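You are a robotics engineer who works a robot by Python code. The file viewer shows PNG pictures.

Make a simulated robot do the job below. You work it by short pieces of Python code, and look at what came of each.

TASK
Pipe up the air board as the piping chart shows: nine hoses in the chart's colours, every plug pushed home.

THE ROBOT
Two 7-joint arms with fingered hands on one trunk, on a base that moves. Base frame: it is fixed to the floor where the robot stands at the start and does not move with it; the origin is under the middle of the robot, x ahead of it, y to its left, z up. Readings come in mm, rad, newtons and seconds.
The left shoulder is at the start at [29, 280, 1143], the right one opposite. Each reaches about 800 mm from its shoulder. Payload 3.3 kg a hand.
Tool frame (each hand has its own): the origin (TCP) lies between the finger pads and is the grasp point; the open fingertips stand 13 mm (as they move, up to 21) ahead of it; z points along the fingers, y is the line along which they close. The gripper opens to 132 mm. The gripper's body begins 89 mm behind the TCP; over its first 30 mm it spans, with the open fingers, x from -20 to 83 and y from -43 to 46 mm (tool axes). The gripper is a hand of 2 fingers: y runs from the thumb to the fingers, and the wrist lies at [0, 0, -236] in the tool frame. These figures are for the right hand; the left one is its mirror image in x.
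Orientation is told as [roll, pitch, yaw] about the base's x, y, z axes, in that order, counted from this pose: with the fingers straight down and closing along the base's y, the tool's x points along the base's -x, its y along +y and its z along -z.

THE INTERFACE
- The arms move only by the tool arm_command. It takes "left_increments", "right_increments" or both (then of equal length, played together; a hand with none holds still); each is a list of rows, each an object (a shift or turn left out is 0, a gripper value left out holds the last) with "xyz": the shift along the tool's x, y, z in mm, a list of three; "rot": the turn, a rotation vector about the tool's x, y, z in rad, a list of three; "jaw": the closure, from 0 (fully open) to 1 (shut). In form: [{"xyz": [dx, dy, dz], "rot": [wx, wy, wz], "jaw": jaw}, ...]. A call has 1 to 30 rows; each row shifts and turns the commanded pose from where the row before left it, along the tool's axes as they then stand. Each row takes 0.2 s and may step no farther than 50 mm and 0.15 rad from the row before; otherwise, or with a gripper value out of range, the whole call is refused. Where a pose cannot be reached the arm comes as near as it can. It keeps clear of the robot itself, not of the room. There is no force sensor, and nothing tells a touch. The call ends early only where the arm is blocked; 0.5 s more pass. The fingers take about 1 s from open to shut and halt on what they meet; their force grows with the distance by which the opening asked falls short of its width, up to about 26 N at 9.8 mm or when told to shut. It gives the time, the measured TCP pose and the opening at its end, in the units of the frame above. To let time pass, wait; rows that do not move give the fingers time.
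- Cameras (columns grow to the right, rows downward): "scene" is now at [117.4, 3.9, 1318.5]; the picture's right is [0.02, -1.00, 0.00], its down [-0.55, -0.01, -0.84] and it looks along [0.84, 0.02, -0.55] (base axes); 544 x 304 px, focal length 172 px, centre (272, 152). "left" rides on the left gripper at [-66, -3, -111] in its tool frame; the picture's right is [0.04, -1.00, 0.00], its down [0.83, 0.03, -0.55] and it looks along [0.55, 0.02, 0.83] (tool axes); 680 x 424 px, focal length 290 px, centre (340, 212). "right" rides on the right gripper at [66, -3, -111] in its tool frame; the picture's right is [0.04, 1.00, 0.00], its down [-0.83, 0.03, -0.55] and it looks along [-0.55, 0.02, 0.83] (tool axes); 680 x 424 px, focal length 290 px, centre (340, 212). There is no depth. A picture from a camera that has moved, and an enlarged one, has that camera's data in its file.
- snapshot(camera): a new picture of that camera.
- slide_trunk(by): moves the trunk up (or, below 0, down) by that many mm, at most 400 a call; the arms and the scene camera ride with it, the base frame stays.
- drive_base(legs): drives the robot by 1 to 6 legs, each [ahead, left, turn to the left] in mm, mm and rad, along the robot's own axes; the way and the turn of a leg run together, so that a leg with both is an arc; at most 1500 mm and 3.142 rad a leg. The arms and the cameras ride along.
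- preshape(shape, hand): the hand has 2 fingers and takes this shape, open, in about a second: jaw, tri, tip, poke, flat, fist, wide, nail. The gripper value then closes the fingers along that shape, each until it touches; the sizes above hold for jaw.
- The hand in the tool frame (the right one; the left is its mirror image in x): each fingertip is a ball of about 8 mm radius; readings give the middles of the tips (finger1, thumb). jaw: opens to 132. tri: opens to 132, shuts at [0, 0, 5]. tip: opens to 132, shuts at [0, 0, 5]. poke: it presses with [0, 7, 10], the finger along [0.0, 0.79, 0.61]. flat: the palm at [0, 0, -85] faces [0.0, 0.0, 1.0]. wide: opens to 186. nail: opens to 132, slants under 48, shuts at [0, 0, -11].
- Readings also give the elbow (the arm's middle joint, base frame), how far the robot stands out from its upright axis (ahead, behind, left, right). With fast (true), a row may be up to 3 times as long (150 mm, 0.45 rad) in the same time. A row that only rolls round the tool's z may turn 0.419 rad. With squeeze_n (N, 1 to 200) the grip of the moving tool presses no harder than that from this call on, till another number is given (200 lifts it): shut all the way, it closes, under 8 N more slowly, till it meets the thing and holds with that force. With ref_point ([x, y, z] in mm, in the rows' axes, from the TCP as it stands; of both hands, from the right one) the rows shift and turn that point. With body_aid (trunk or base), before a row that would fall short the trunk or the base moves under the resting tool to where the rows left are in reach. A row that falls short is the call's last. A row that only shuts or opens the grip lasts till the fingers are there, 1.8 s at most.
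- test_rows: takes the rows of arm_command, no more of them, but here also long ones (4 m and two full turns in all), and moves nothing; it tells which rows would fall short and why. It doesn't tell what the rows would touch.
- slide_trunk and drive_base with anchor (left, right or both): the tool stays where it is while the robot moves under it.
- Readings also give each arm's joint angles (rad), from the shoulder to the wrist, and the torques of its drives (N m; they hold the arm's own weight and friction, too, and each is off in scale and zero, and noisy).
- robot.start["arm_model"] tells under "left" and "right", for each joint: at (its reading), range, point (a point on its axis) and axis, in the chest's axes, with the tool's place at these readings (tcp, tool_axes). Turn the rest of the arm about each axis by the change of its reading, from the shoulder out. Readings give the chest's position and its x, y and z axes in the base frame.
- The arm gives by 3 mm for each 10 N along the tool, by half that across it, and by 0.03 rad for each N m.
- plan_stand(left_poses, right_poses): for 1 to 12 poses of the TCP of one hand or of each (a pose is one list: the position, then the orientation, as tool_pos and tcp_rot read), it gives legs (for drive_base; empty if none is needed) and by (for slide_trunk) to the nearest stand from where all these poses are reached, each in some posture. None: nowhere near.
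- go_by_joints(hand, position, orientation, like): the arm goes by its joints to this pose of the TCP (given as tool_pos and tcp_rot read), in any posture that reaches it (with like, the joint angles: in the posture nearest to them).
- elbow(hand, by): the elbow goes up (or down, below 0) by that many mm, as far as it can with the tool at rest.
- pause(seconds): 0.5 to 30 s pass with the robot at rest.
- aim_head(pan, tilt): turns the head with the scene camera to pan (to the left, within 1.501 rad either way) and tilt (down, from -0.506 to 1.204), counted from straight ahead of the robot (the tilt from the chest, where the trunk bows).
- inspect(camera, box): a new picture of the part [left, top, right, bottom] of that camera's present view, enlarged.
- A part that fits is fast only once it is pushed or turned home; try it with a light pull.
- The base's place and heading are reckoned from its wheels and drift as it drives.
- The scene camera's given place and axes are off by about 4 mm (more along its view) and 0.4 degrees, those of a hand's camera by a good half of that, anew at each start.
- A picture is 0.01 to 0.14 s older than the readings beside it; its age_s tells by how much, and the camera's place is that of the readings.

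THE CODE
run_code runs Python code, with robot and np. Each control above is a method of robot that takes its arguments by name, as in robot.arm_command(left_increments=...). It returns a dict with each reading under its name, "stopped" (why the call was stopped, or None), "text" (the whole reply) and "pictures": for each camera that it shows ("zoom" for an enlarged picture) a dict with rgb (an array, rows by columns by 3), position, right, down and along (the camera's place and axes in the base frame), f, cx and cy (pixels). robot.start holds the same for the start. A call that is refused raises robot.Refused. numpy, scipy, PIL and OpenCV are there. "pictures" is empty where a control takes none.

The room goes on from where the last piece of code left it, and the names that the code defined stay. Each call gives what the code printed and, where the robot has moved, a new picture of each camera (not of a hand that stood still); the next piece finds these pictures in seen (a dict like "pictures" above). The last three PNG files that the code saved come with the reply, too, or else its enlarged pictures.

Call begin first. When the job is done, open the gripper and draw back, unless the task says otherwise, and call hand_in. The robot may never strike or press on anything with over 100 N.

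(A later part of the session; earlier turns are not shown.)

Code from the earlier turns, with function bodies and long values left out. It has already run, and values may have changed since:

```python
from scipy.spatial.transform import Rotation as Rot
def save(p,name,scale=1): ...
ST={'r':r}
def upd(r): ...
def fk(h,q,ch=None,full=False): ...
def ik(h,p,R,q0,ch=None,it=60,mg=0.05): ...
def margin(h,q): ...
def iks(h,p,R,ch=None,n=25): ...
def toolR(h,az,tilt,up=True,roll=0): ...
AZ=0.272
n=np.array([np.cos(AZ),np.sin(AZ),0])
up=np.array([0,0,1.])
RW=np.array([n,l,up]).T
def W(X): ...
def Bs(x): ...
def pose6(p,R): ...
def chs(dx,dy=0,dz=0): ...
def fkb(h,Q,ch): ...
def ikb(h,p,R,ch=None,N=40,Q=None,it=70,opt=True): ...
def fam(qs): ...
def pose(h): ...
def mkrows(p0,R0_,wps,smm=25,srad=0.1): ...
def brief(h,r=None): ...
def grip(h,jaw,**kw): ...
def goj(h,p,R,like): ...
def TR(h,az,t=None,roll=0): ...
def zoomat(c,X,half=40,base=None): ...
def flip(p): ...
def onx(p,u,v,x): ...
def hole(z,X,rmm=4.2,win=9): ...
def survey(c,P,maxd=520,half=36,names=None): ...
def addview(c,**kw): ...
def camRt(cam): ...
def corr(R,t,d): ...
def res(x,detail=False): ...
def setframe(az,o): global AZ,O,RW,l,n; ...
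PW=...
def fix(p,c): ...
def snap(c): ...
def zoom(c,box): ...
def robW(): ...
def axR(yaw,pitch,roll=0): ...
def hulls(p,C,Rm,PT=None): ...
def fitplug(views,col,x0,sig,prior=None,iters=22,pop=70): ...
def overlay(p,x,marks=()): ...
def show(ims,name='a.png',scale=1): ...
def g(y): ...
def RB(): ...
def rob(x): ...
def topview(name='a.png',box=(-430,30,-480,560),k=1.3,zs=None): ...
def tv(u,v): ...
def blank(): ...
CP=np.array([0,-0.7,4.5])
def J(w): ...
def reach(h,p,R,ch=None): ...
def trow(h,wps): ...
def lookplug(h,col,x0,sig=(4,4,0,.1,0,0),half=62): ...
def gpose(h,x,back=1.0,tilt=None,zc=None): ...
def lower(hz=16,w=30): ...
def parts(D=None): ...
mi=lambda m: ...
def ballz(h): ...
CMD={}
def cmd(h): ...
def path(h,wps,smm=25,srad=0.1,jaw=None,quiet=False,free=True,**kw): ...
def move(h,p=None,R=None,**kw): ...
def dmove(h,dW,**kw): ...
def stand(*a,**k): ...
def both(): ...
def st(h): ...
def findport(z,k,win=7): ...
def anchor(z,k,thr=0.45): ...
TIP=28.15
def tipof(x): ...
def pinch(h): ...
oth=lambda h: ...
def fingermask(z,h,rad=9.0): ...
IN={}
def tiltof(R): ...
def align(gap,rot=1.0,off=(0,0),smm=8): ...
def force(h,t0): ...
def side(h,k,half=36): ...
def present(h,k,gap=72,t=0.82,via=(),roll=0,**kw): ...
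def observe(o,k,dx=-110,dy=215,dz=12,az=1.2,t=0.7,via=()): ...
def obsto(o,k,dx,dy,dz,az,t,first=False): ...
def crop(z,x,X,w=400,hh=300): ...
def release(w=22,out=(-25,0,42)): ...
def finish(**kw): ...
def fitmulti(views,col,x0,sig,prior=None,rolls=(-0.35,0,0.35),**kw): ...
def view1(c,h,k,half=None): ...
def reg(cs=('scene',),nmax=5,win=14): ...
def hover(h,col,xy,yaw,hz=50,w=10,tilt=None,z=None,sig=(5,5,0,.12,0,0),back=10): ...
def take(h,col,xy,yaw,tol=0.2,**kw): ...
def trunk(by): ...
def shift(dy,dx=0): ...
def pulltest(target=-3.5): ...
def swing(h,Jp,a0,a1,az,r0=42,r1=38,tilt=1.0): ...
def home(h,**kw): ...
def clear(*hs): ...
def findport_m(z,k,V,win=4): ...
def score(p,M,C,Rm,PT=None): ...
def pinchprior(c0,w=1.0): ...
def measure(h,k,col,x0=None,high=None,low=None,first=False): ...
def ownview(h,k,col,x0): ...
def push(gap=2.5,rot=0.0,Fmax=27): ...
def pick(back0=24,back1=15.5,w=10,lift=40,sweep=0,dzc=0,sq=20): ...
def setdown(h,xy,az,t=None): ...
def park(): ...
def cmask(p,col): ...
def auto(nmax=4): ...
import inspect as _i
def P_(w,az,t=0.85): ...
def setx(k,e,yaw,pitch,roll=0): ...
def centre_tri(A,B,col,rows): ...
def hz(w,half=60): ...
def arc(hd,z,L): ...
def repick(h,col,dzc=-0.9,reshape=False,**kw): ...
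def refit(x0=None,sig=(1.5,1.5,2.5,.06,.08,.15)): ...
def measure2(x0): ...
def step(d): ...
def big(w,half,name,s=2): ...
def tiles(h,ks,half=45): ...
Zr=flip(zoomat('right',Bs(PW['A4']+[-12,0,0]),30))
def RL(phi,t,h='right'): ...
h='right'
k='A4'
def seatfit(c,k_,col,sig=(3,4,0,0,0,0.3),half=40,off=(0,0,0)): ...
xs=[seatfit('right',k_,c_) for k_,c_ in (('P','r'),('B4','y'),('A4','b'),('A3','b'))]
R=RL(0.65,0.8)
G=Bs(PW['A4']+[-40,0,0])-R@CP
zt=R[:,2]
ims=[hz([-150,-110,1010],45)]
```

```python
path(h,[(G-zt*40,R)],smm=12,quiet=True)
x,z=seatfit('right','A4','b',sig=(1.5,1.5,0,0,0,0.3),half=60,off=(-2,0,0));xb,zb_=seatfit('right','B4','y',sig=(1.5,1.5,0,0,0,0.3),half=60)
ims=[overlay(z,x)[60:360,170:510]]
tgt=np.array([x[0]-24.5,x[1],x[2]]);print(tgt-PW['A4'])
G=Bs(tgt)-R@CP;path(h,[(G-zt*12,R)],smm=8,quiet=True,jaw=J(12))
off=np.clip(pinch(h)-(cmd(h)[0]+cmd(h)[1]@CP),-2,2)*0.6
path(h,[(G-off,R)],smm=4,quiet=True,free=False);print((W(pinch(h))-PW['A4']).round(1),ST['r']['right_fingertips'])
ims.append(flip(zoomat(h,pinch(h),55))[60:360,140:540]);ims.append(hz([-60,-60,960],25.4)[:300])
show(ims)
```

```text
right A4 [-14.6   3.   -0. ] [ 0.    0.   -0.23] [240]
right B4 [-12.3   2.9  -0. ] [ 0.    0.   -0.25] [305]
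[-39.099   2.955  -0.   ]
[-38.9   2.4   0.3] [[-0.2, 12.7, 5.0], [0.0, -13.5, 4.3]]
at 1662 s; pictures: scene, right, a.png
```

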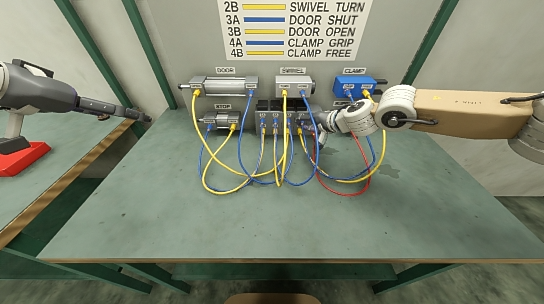

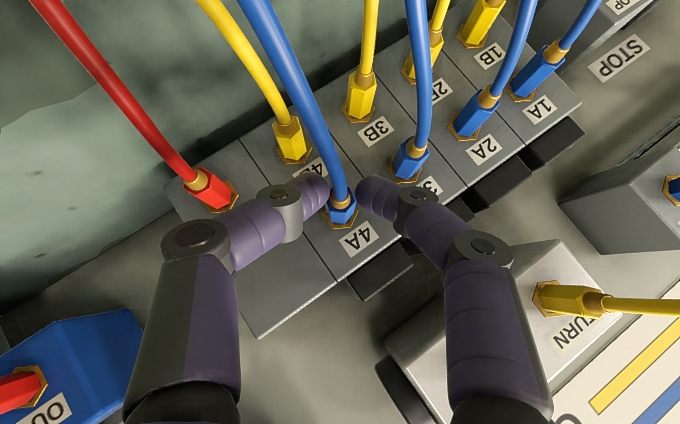

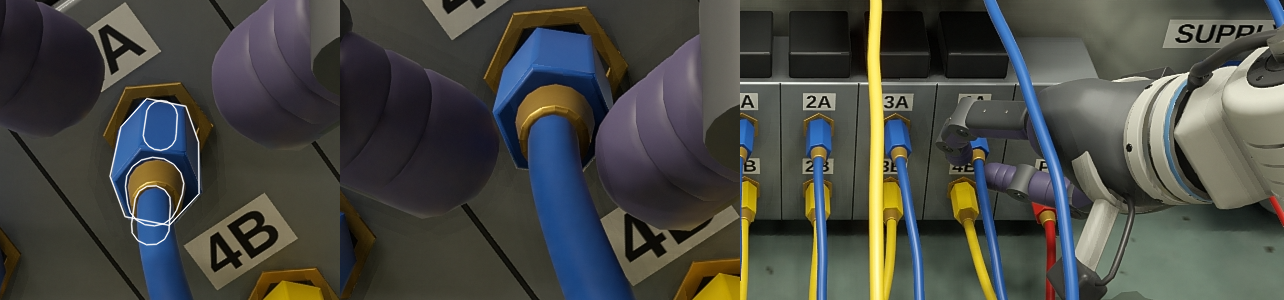

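```python
zn=zoomat(h,pinch(h),55);fingermask(zn,h);fingermask(z,h)
x0=np.r_[PW['A4']+[-15.5,1.5,0.5],0,0,-0.25]
x3,s_=fitplug([xs[2][1],z,zn],'b',x0,(1.5,1.5,1.5,0,0,0.1),iters=20);print((x3[:3]-PW['A4']).round(1),s_,'pinch-centre',(W(pinch(h))-x3[:3]).round(1))
x4,s_=fitplug([z,zn],'b',x3,(1.5,1.5,1.5,0,0,0.1),iters=20);print((x4[:3]-PW['A4']).round(1),s_,'pinch-centre',(W(pinch(h))-x4[:3]).round(1))
show([overlay(xs[2][1],x3)[60:360,170:510],overlay(z,x3)[60:360,170:510],overlay(zn,x3,[pinch(h)])[60:360,140:540]])
```

```text
[-15.9   0.6  -0.1] [418, 173, 185] pinch-centre [-23.    1.8   0.3]
[-27.6  -0.2   2.9] [230, 187] pinch-centre [-11.2   2.6  -2.6]
at 1662 s; pictures: a.png
```

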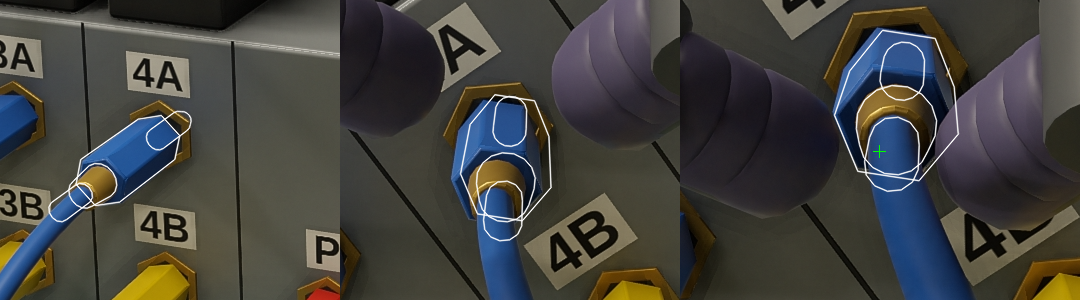

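```python
dmove(h,[1.5,-0.9,0.7],smm=2,quiet=True);T0=np.array(ST['r']['right_joint torques']);IN.update(h='right',k='A4',T0=T0)
def step(d):
    dmove(h,d,smm=2.5,quiet=True);F=force(h,T0);pp=W(pinch(h))-PW[k];ft=ST['r'][h+'_fingertips'];print(np.round(d,1),pp.round(1),F,round(ft[0][1]-ft[1][1],1));return pp,F
grip(h,1.0,squeeze_n=20);F=force(h,T0);print(ST['r']['right_fingertips'],(W(pinch(h))-PW[k]).round(1),F)
ims=[flip(zoomat(h,pinch(h),55))[40:340,140:540]]
for d in (2,2,1.5,1.5,1.5,1.5,1.5,1.5,1.5,1.5):
    lat=np.clip(-0.2*F[1:]*(np.abs(F[1:])>1.2),-0.7,0.7);pp,F=step([d,lat[0],lat[1]])
    if F[0]>22: break
ims.append(flip(zoomat(h,pinch(h),55))[40:340,140:540]);show(ims)
```

```text
[[-0.3, 9.8, 5.3], [-0.1, -8.8, 5.5]] [-36.9  -0.2  -0.5] [ 4.6  1.7 -1.7]
[ 2.  -0.3  0.3] [-36.6   0.    0.1] [ 9.3  2.1 -2. ] 17.9
[ 2.  -0.4  0.4] [-36.    2.5   1.1] [12.1  1.4 -1.9] 17.9
[ 1.5 -0.3  0.4] [-34.6   0.8   1.5] [10.4  0.6 -0.6] 17.9
[ 1.5 -0.   0. ] [-34.2   1.2   1.5] [15.1  2.7 -2.1] 17.9
[ 1.5 -0.5  0.4] [-33.8   1.9  -0.2] [16.   1.1 -0.4] 17.9
[ 1.5 -0.   0. ] [-33.4   1.8   0.3] [19.7  0.5 -0.4] 17.6
[ 1.5 -0.   0. ] [-33.2   1.8   0.4] [22.   1.3 -0. ] 17.6
[ 1.5 -0.3  0. ] [-33.    1.9   0.4] [26.1  3.1 -1.8] 17.6
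at 1668 s; pictures: scene, right, a.png
```

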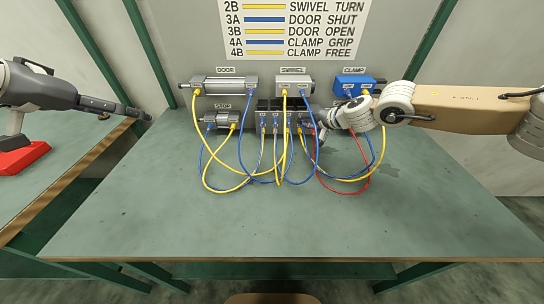

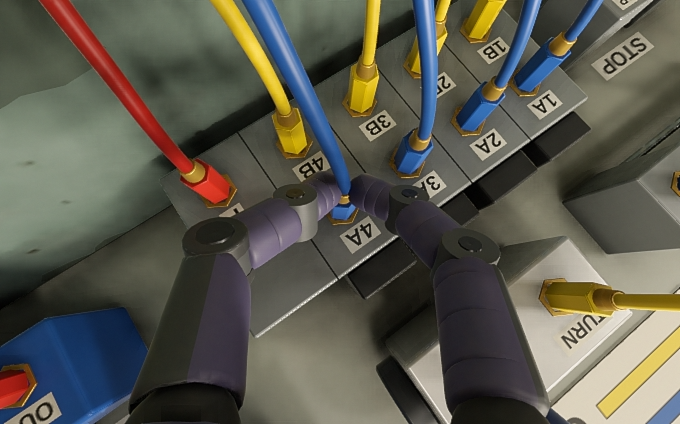

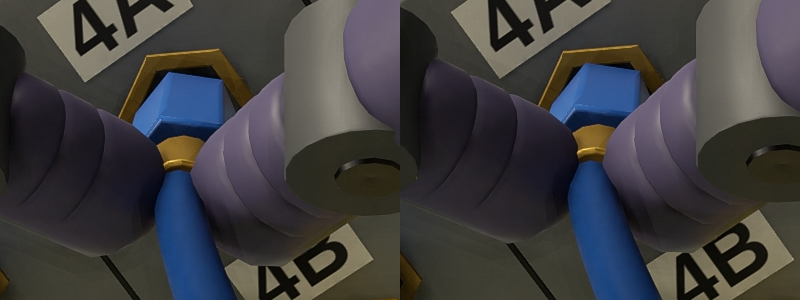

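```python
step([-6,0,0])
for i in range(5):
    pp,F=step([-1.5,0,0])
    if F[0]<-3: break
for d in (3,2.5,2,1.5):
    pp,F=step([d,0,0])
    if F[0]>13: break
step([-3.5,0,0])
grip(h,J(16));p,R=cmd(h);zt=R[:,2]
path(h,[(p-zt*60,R)],smm=10,quiet=True,free=True);path(h,[(p-zt*190,R),(p-zt*260+up*30,R)],smm=20,quiet=True)
home('right',quiet=True)
xs=[seatfit('right',k_,c_,sig=(2,2,0,0,0,0.3)) for k_,c_ in (('P','r'),('B4','y'),('A4','b'),('A3','b'))]
show([overlay(z,x)[100:330,200:480] for x,z in xs])
```

```text
[-6  0  0] [-33.6   1.8   0.4] [12.6 -0.1  1. ] 17.6
[-1.5  0.   0. ] [-33.    1.    2.4] [ 8.2 -1.2  2.1] 17.6
[-1.5  0.   0. ] [-33.6   1.1   1.8] [ 5.6 -0.5  0.4] 17.4
[-1.5  0.   0. ] [-33.8   2.8   2.3] [ 3.8 -0.2  1.1] 17.4
[-1.5  0.   0. ] [-34.4   2.2   2.1] [-0.9 -1.2  2.3] 18.7
[-1.5  0.   0. ] [-35.9   0.6   2.6] [-3.1 -0.8  0.6] 18.7
[3 0 0] [-34.6   1.1   1.7] [ 2.6 -0.2  0.6] 18.7
[2.5 0.  0. ] [-33.9   0.1   1.1] [10.   0.7  0.2] 17.8
[2 0 0] [-33.7   0.3   0.8] [14.2  1.3 -1.6] 17.8
[-3.5  0.   0. ] [-35.    0.9   1.1] [ 5.6 -0.8 -0.3] 17.8
right P [-12.8   2.8  -0. ] [0.   0.   0.09] [440]
right B4 [-12.4   3.3  -0. ] [ 0.    0.   -0.15] [371]
right A4 [-11.6   4.   -0. ] [ 0.    0.   -0.38] [404]
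right A3 [-12.9   3.1  -0. ] [0.   0.   0.19] [417]
at 1683 s; pictures: scene, right, a.png
```

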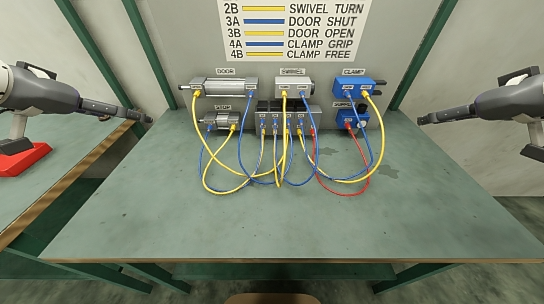

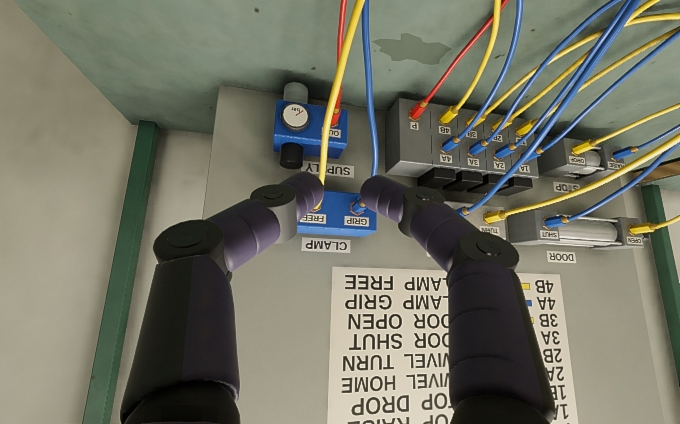

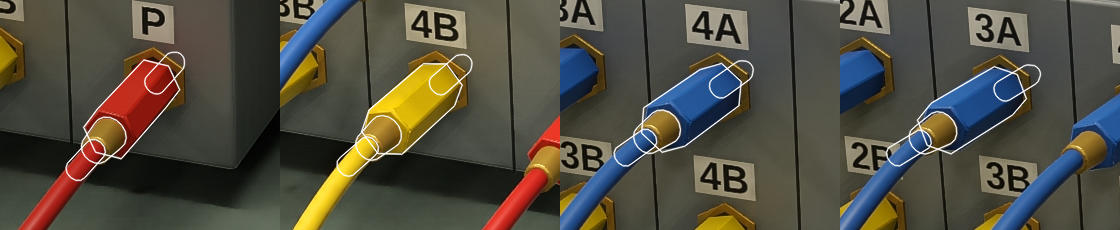

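```python
stand(-150,x=-680,doreg=None);trunk(60)
def look(h,w,az,t,ks,half=36):
    s=1 if h=='right' else -1;p,R=Bs(w),TR(h,s*az,t);rc=reach(h,p,R);print(h,w,None if rc is None else rc[0])
    if rc is None or rc[0]<0.1: return []
    path(h,[(p+up*25-n*30,R),(p,R)],smm=35,srad=0.13,jaw=J(120),quiet=True);return tiles(h,ks,half)
A=look('right',[-125,-370,1150],1.25,0.95,['FREE','GRIP','HOME','OUT','P'])
A+=look('right',[-125,-215,1150],1.25,1.0,['A4','B4','A3','B3','A2','B2','A1','B1','TURN','HOME'])
A+=[np.zeros_like(A[0])]*(-len(A)%5)
save(np.vstack([np.hstack(A[i:i+5]) for i in range(0,len(A),5)]),'a.png')
```

```text
stand [-673.704 -148.365    0.004] None
trunk [-668. -148. 1200.] [0.9425, 0.3332, -0.0267] None [array([-259.,  173., 1169.]), array([-256., -468., 1163.])]
right [-125, -370, 1150] 0.35
right [-125, -215, 1150] 0.45
at 1691 s; pictures: scene, right, left, a.png
```

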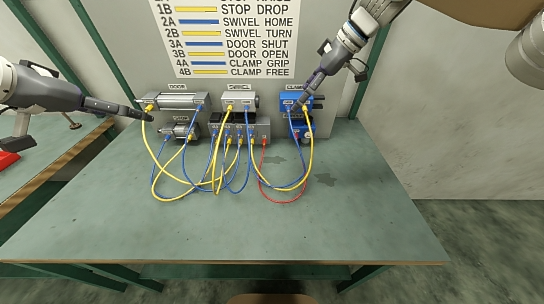

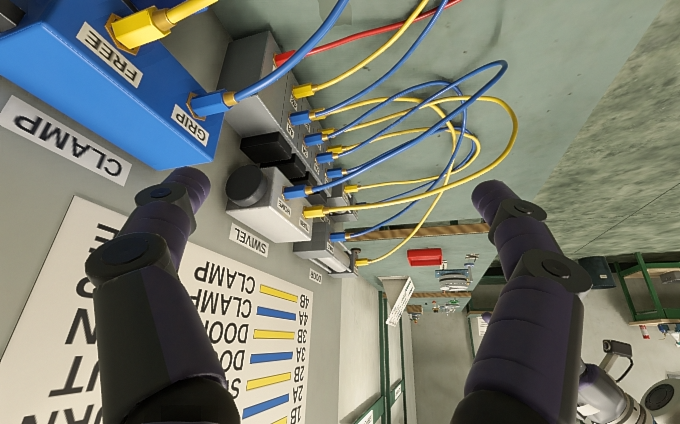

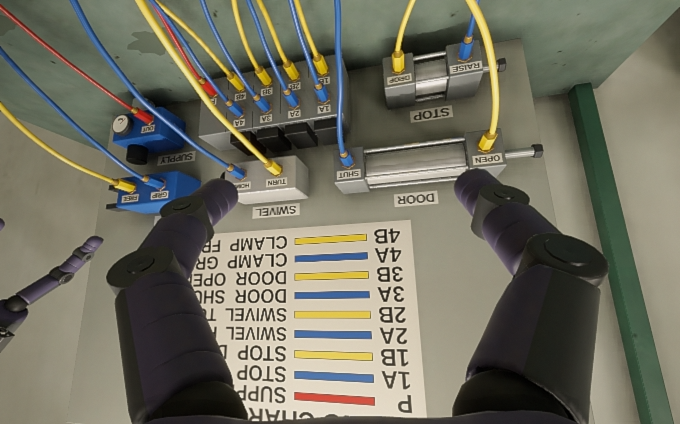

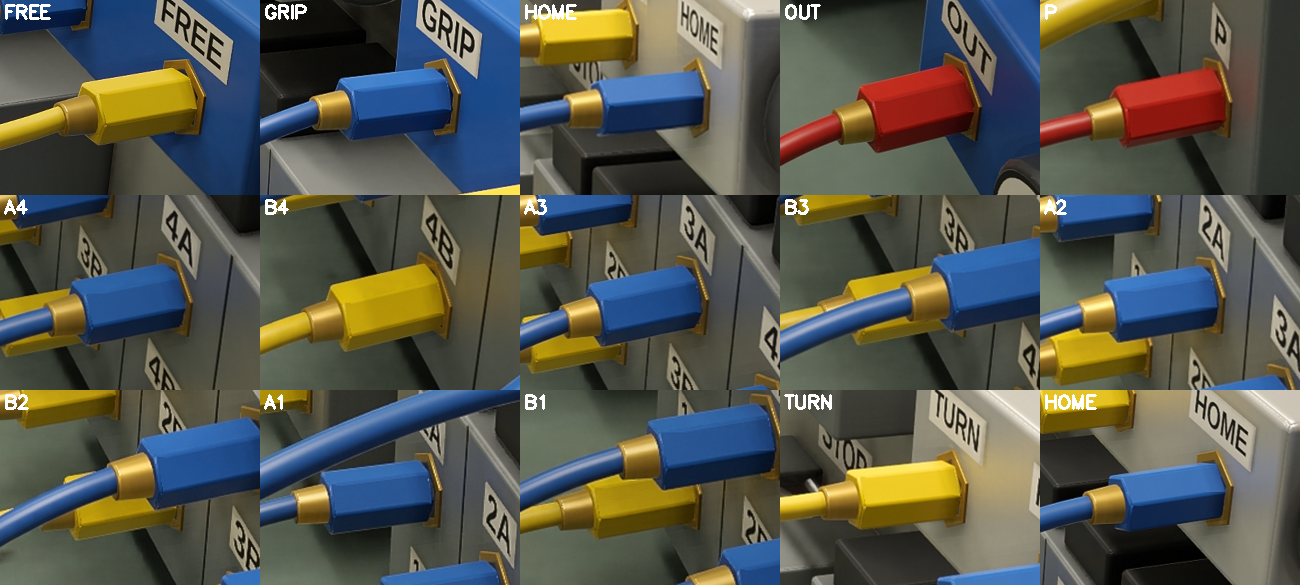

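```python
A=look('right',[-125,-75,1150],1.25,1.1,['B3','B2','B1','A1','SHUT'])
p=W(cmd('right')[0]);move('right',Bs([-200,p[1]-60,1190]),smm=30,quiet=True);home('right',quiet=True)
stand(230,x=-682,doreg=None)
A+=look('left',[-125,430,1150],1.25,0.95,['OPEN','RAISE','DROP','SHUT','B1'])
A+=look('left',[-125,215,1150],1.25,1.05,['B1','B2','B3','A1','A2'])
A+=[np.zeros_like(A[0])]*(-len(A)%5)
save(np.vstack([np.hstack(A[i:i+5]) for i in range(0,len(A),5)]),'a.png')
```

```text
right [-125, -75, 1150] None
stand [-690.824  228.079    0.009] None
left [-125, 430, 1150] 0.31
left [-125, 215, 1150] 0.08
at 1701 s; pictures: scene, right, left, a.png
```

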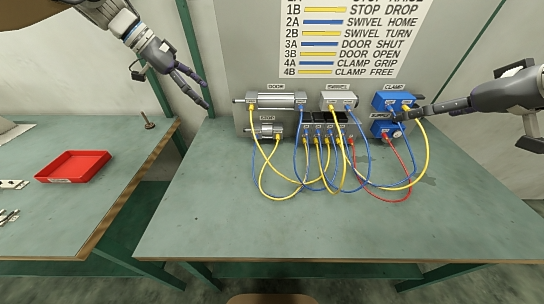

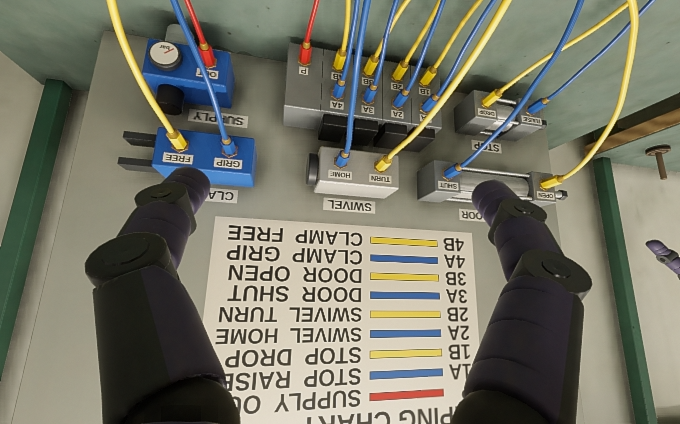

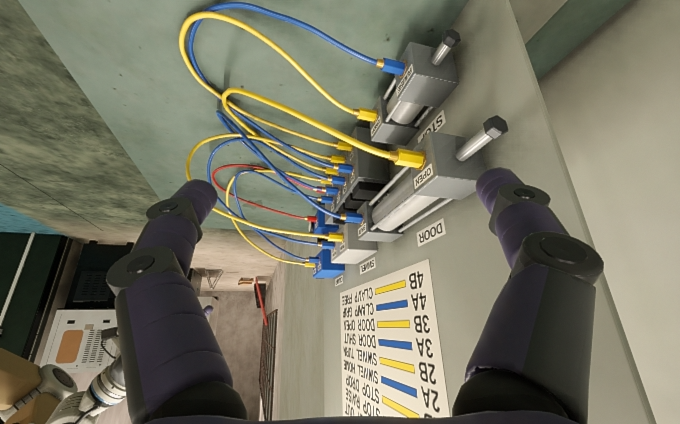

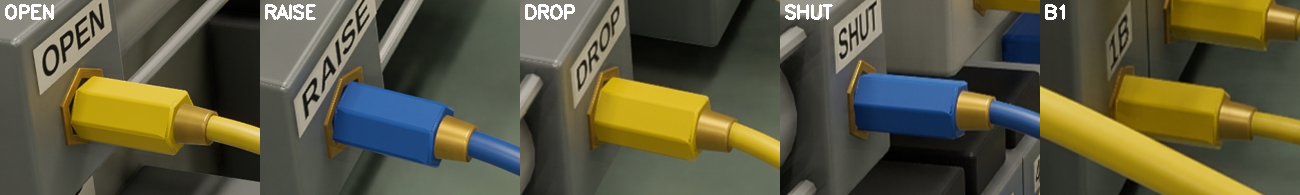

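```python
A=tiles('left',['B2','B3','A1','A2','A3'],25)
A+=look('left',[-125,365,1140],1.25,0.95,['B1','B2','B3','B4','A4'],28)
A+=[np.zeros_like(A[0])]*(-len(A)%5)
save(np.vstack([np.hstack(A[i:i+5]) for i in range(0,len(A),5)]),'a.png')
```

```text
left [-125, 365, 1140] 0.44
at 1702 s; pictures: scene, left, a.png
```

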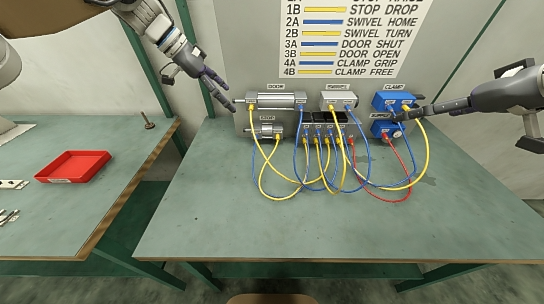

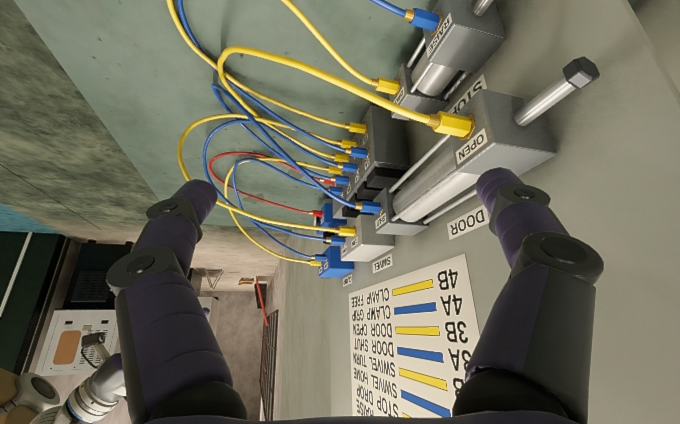

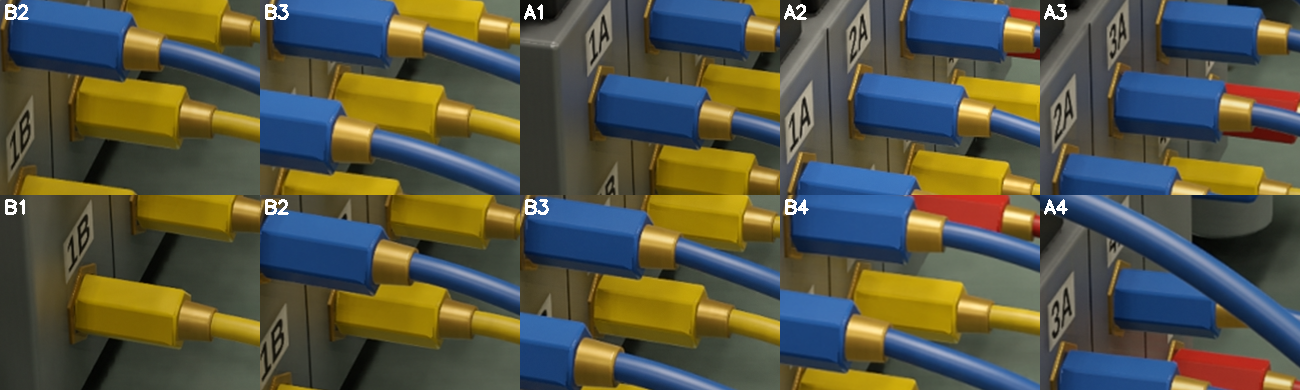

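```python
park()
for h_ in ('left','right'): grip(h_,0.0)
stand(20,x=-800,doreg=None);upd(robot.pause(seconds=5))
print(W(pose('left')[0]),W(pose('right')[0]),ST['r']['left_gripper_width'],ST['r']['right_gripper_width'])
z=big([-80,30,960],60,'a.png',2.2)
```

```text
trunk [-676.  230. 1146.] [0.9414, 0.3345, -0.0438] None [array([-275.,  550., 1112.]), array([-269.,  -87., 1111.])]
stand [-794.68    19.226    0.004] None
[-385.003  342.856 1111.4  ] [-376.719 -295.728 1110.6  ] 131.8 131.8
at 1719 s; pictures: scene, right, left, a.png
```

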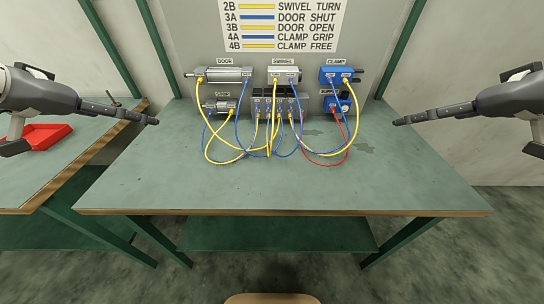

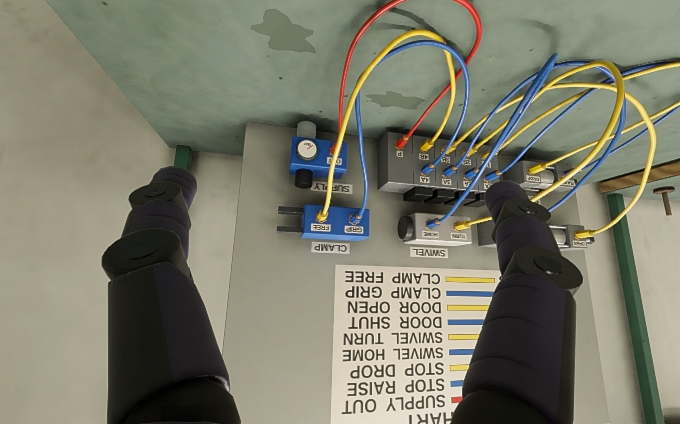

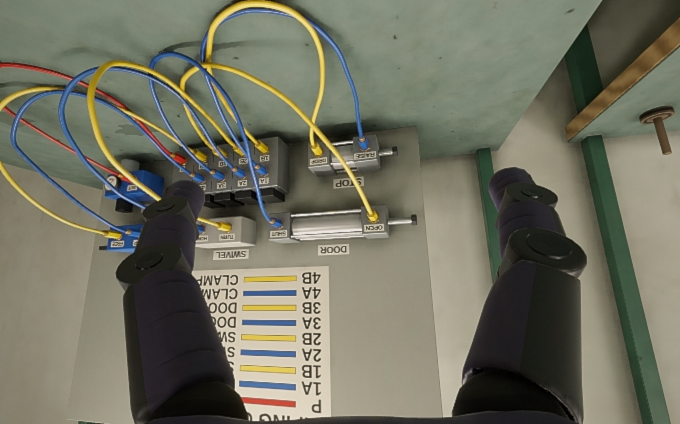

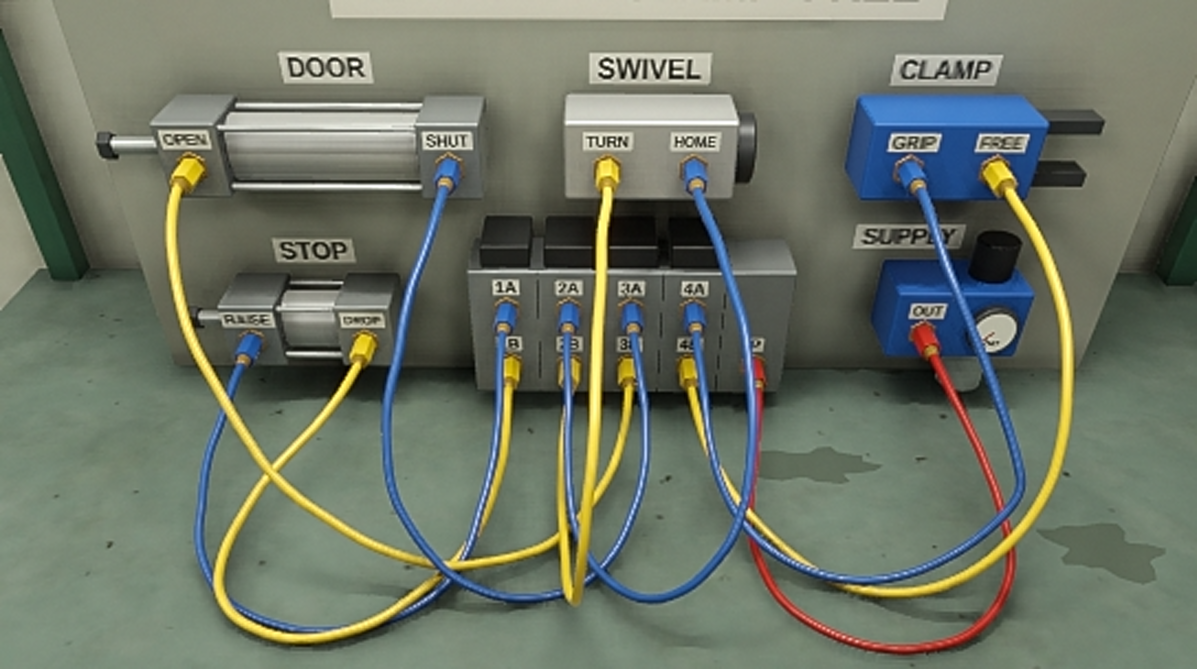

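Request:
hand_in()

```text
Handed in.
```

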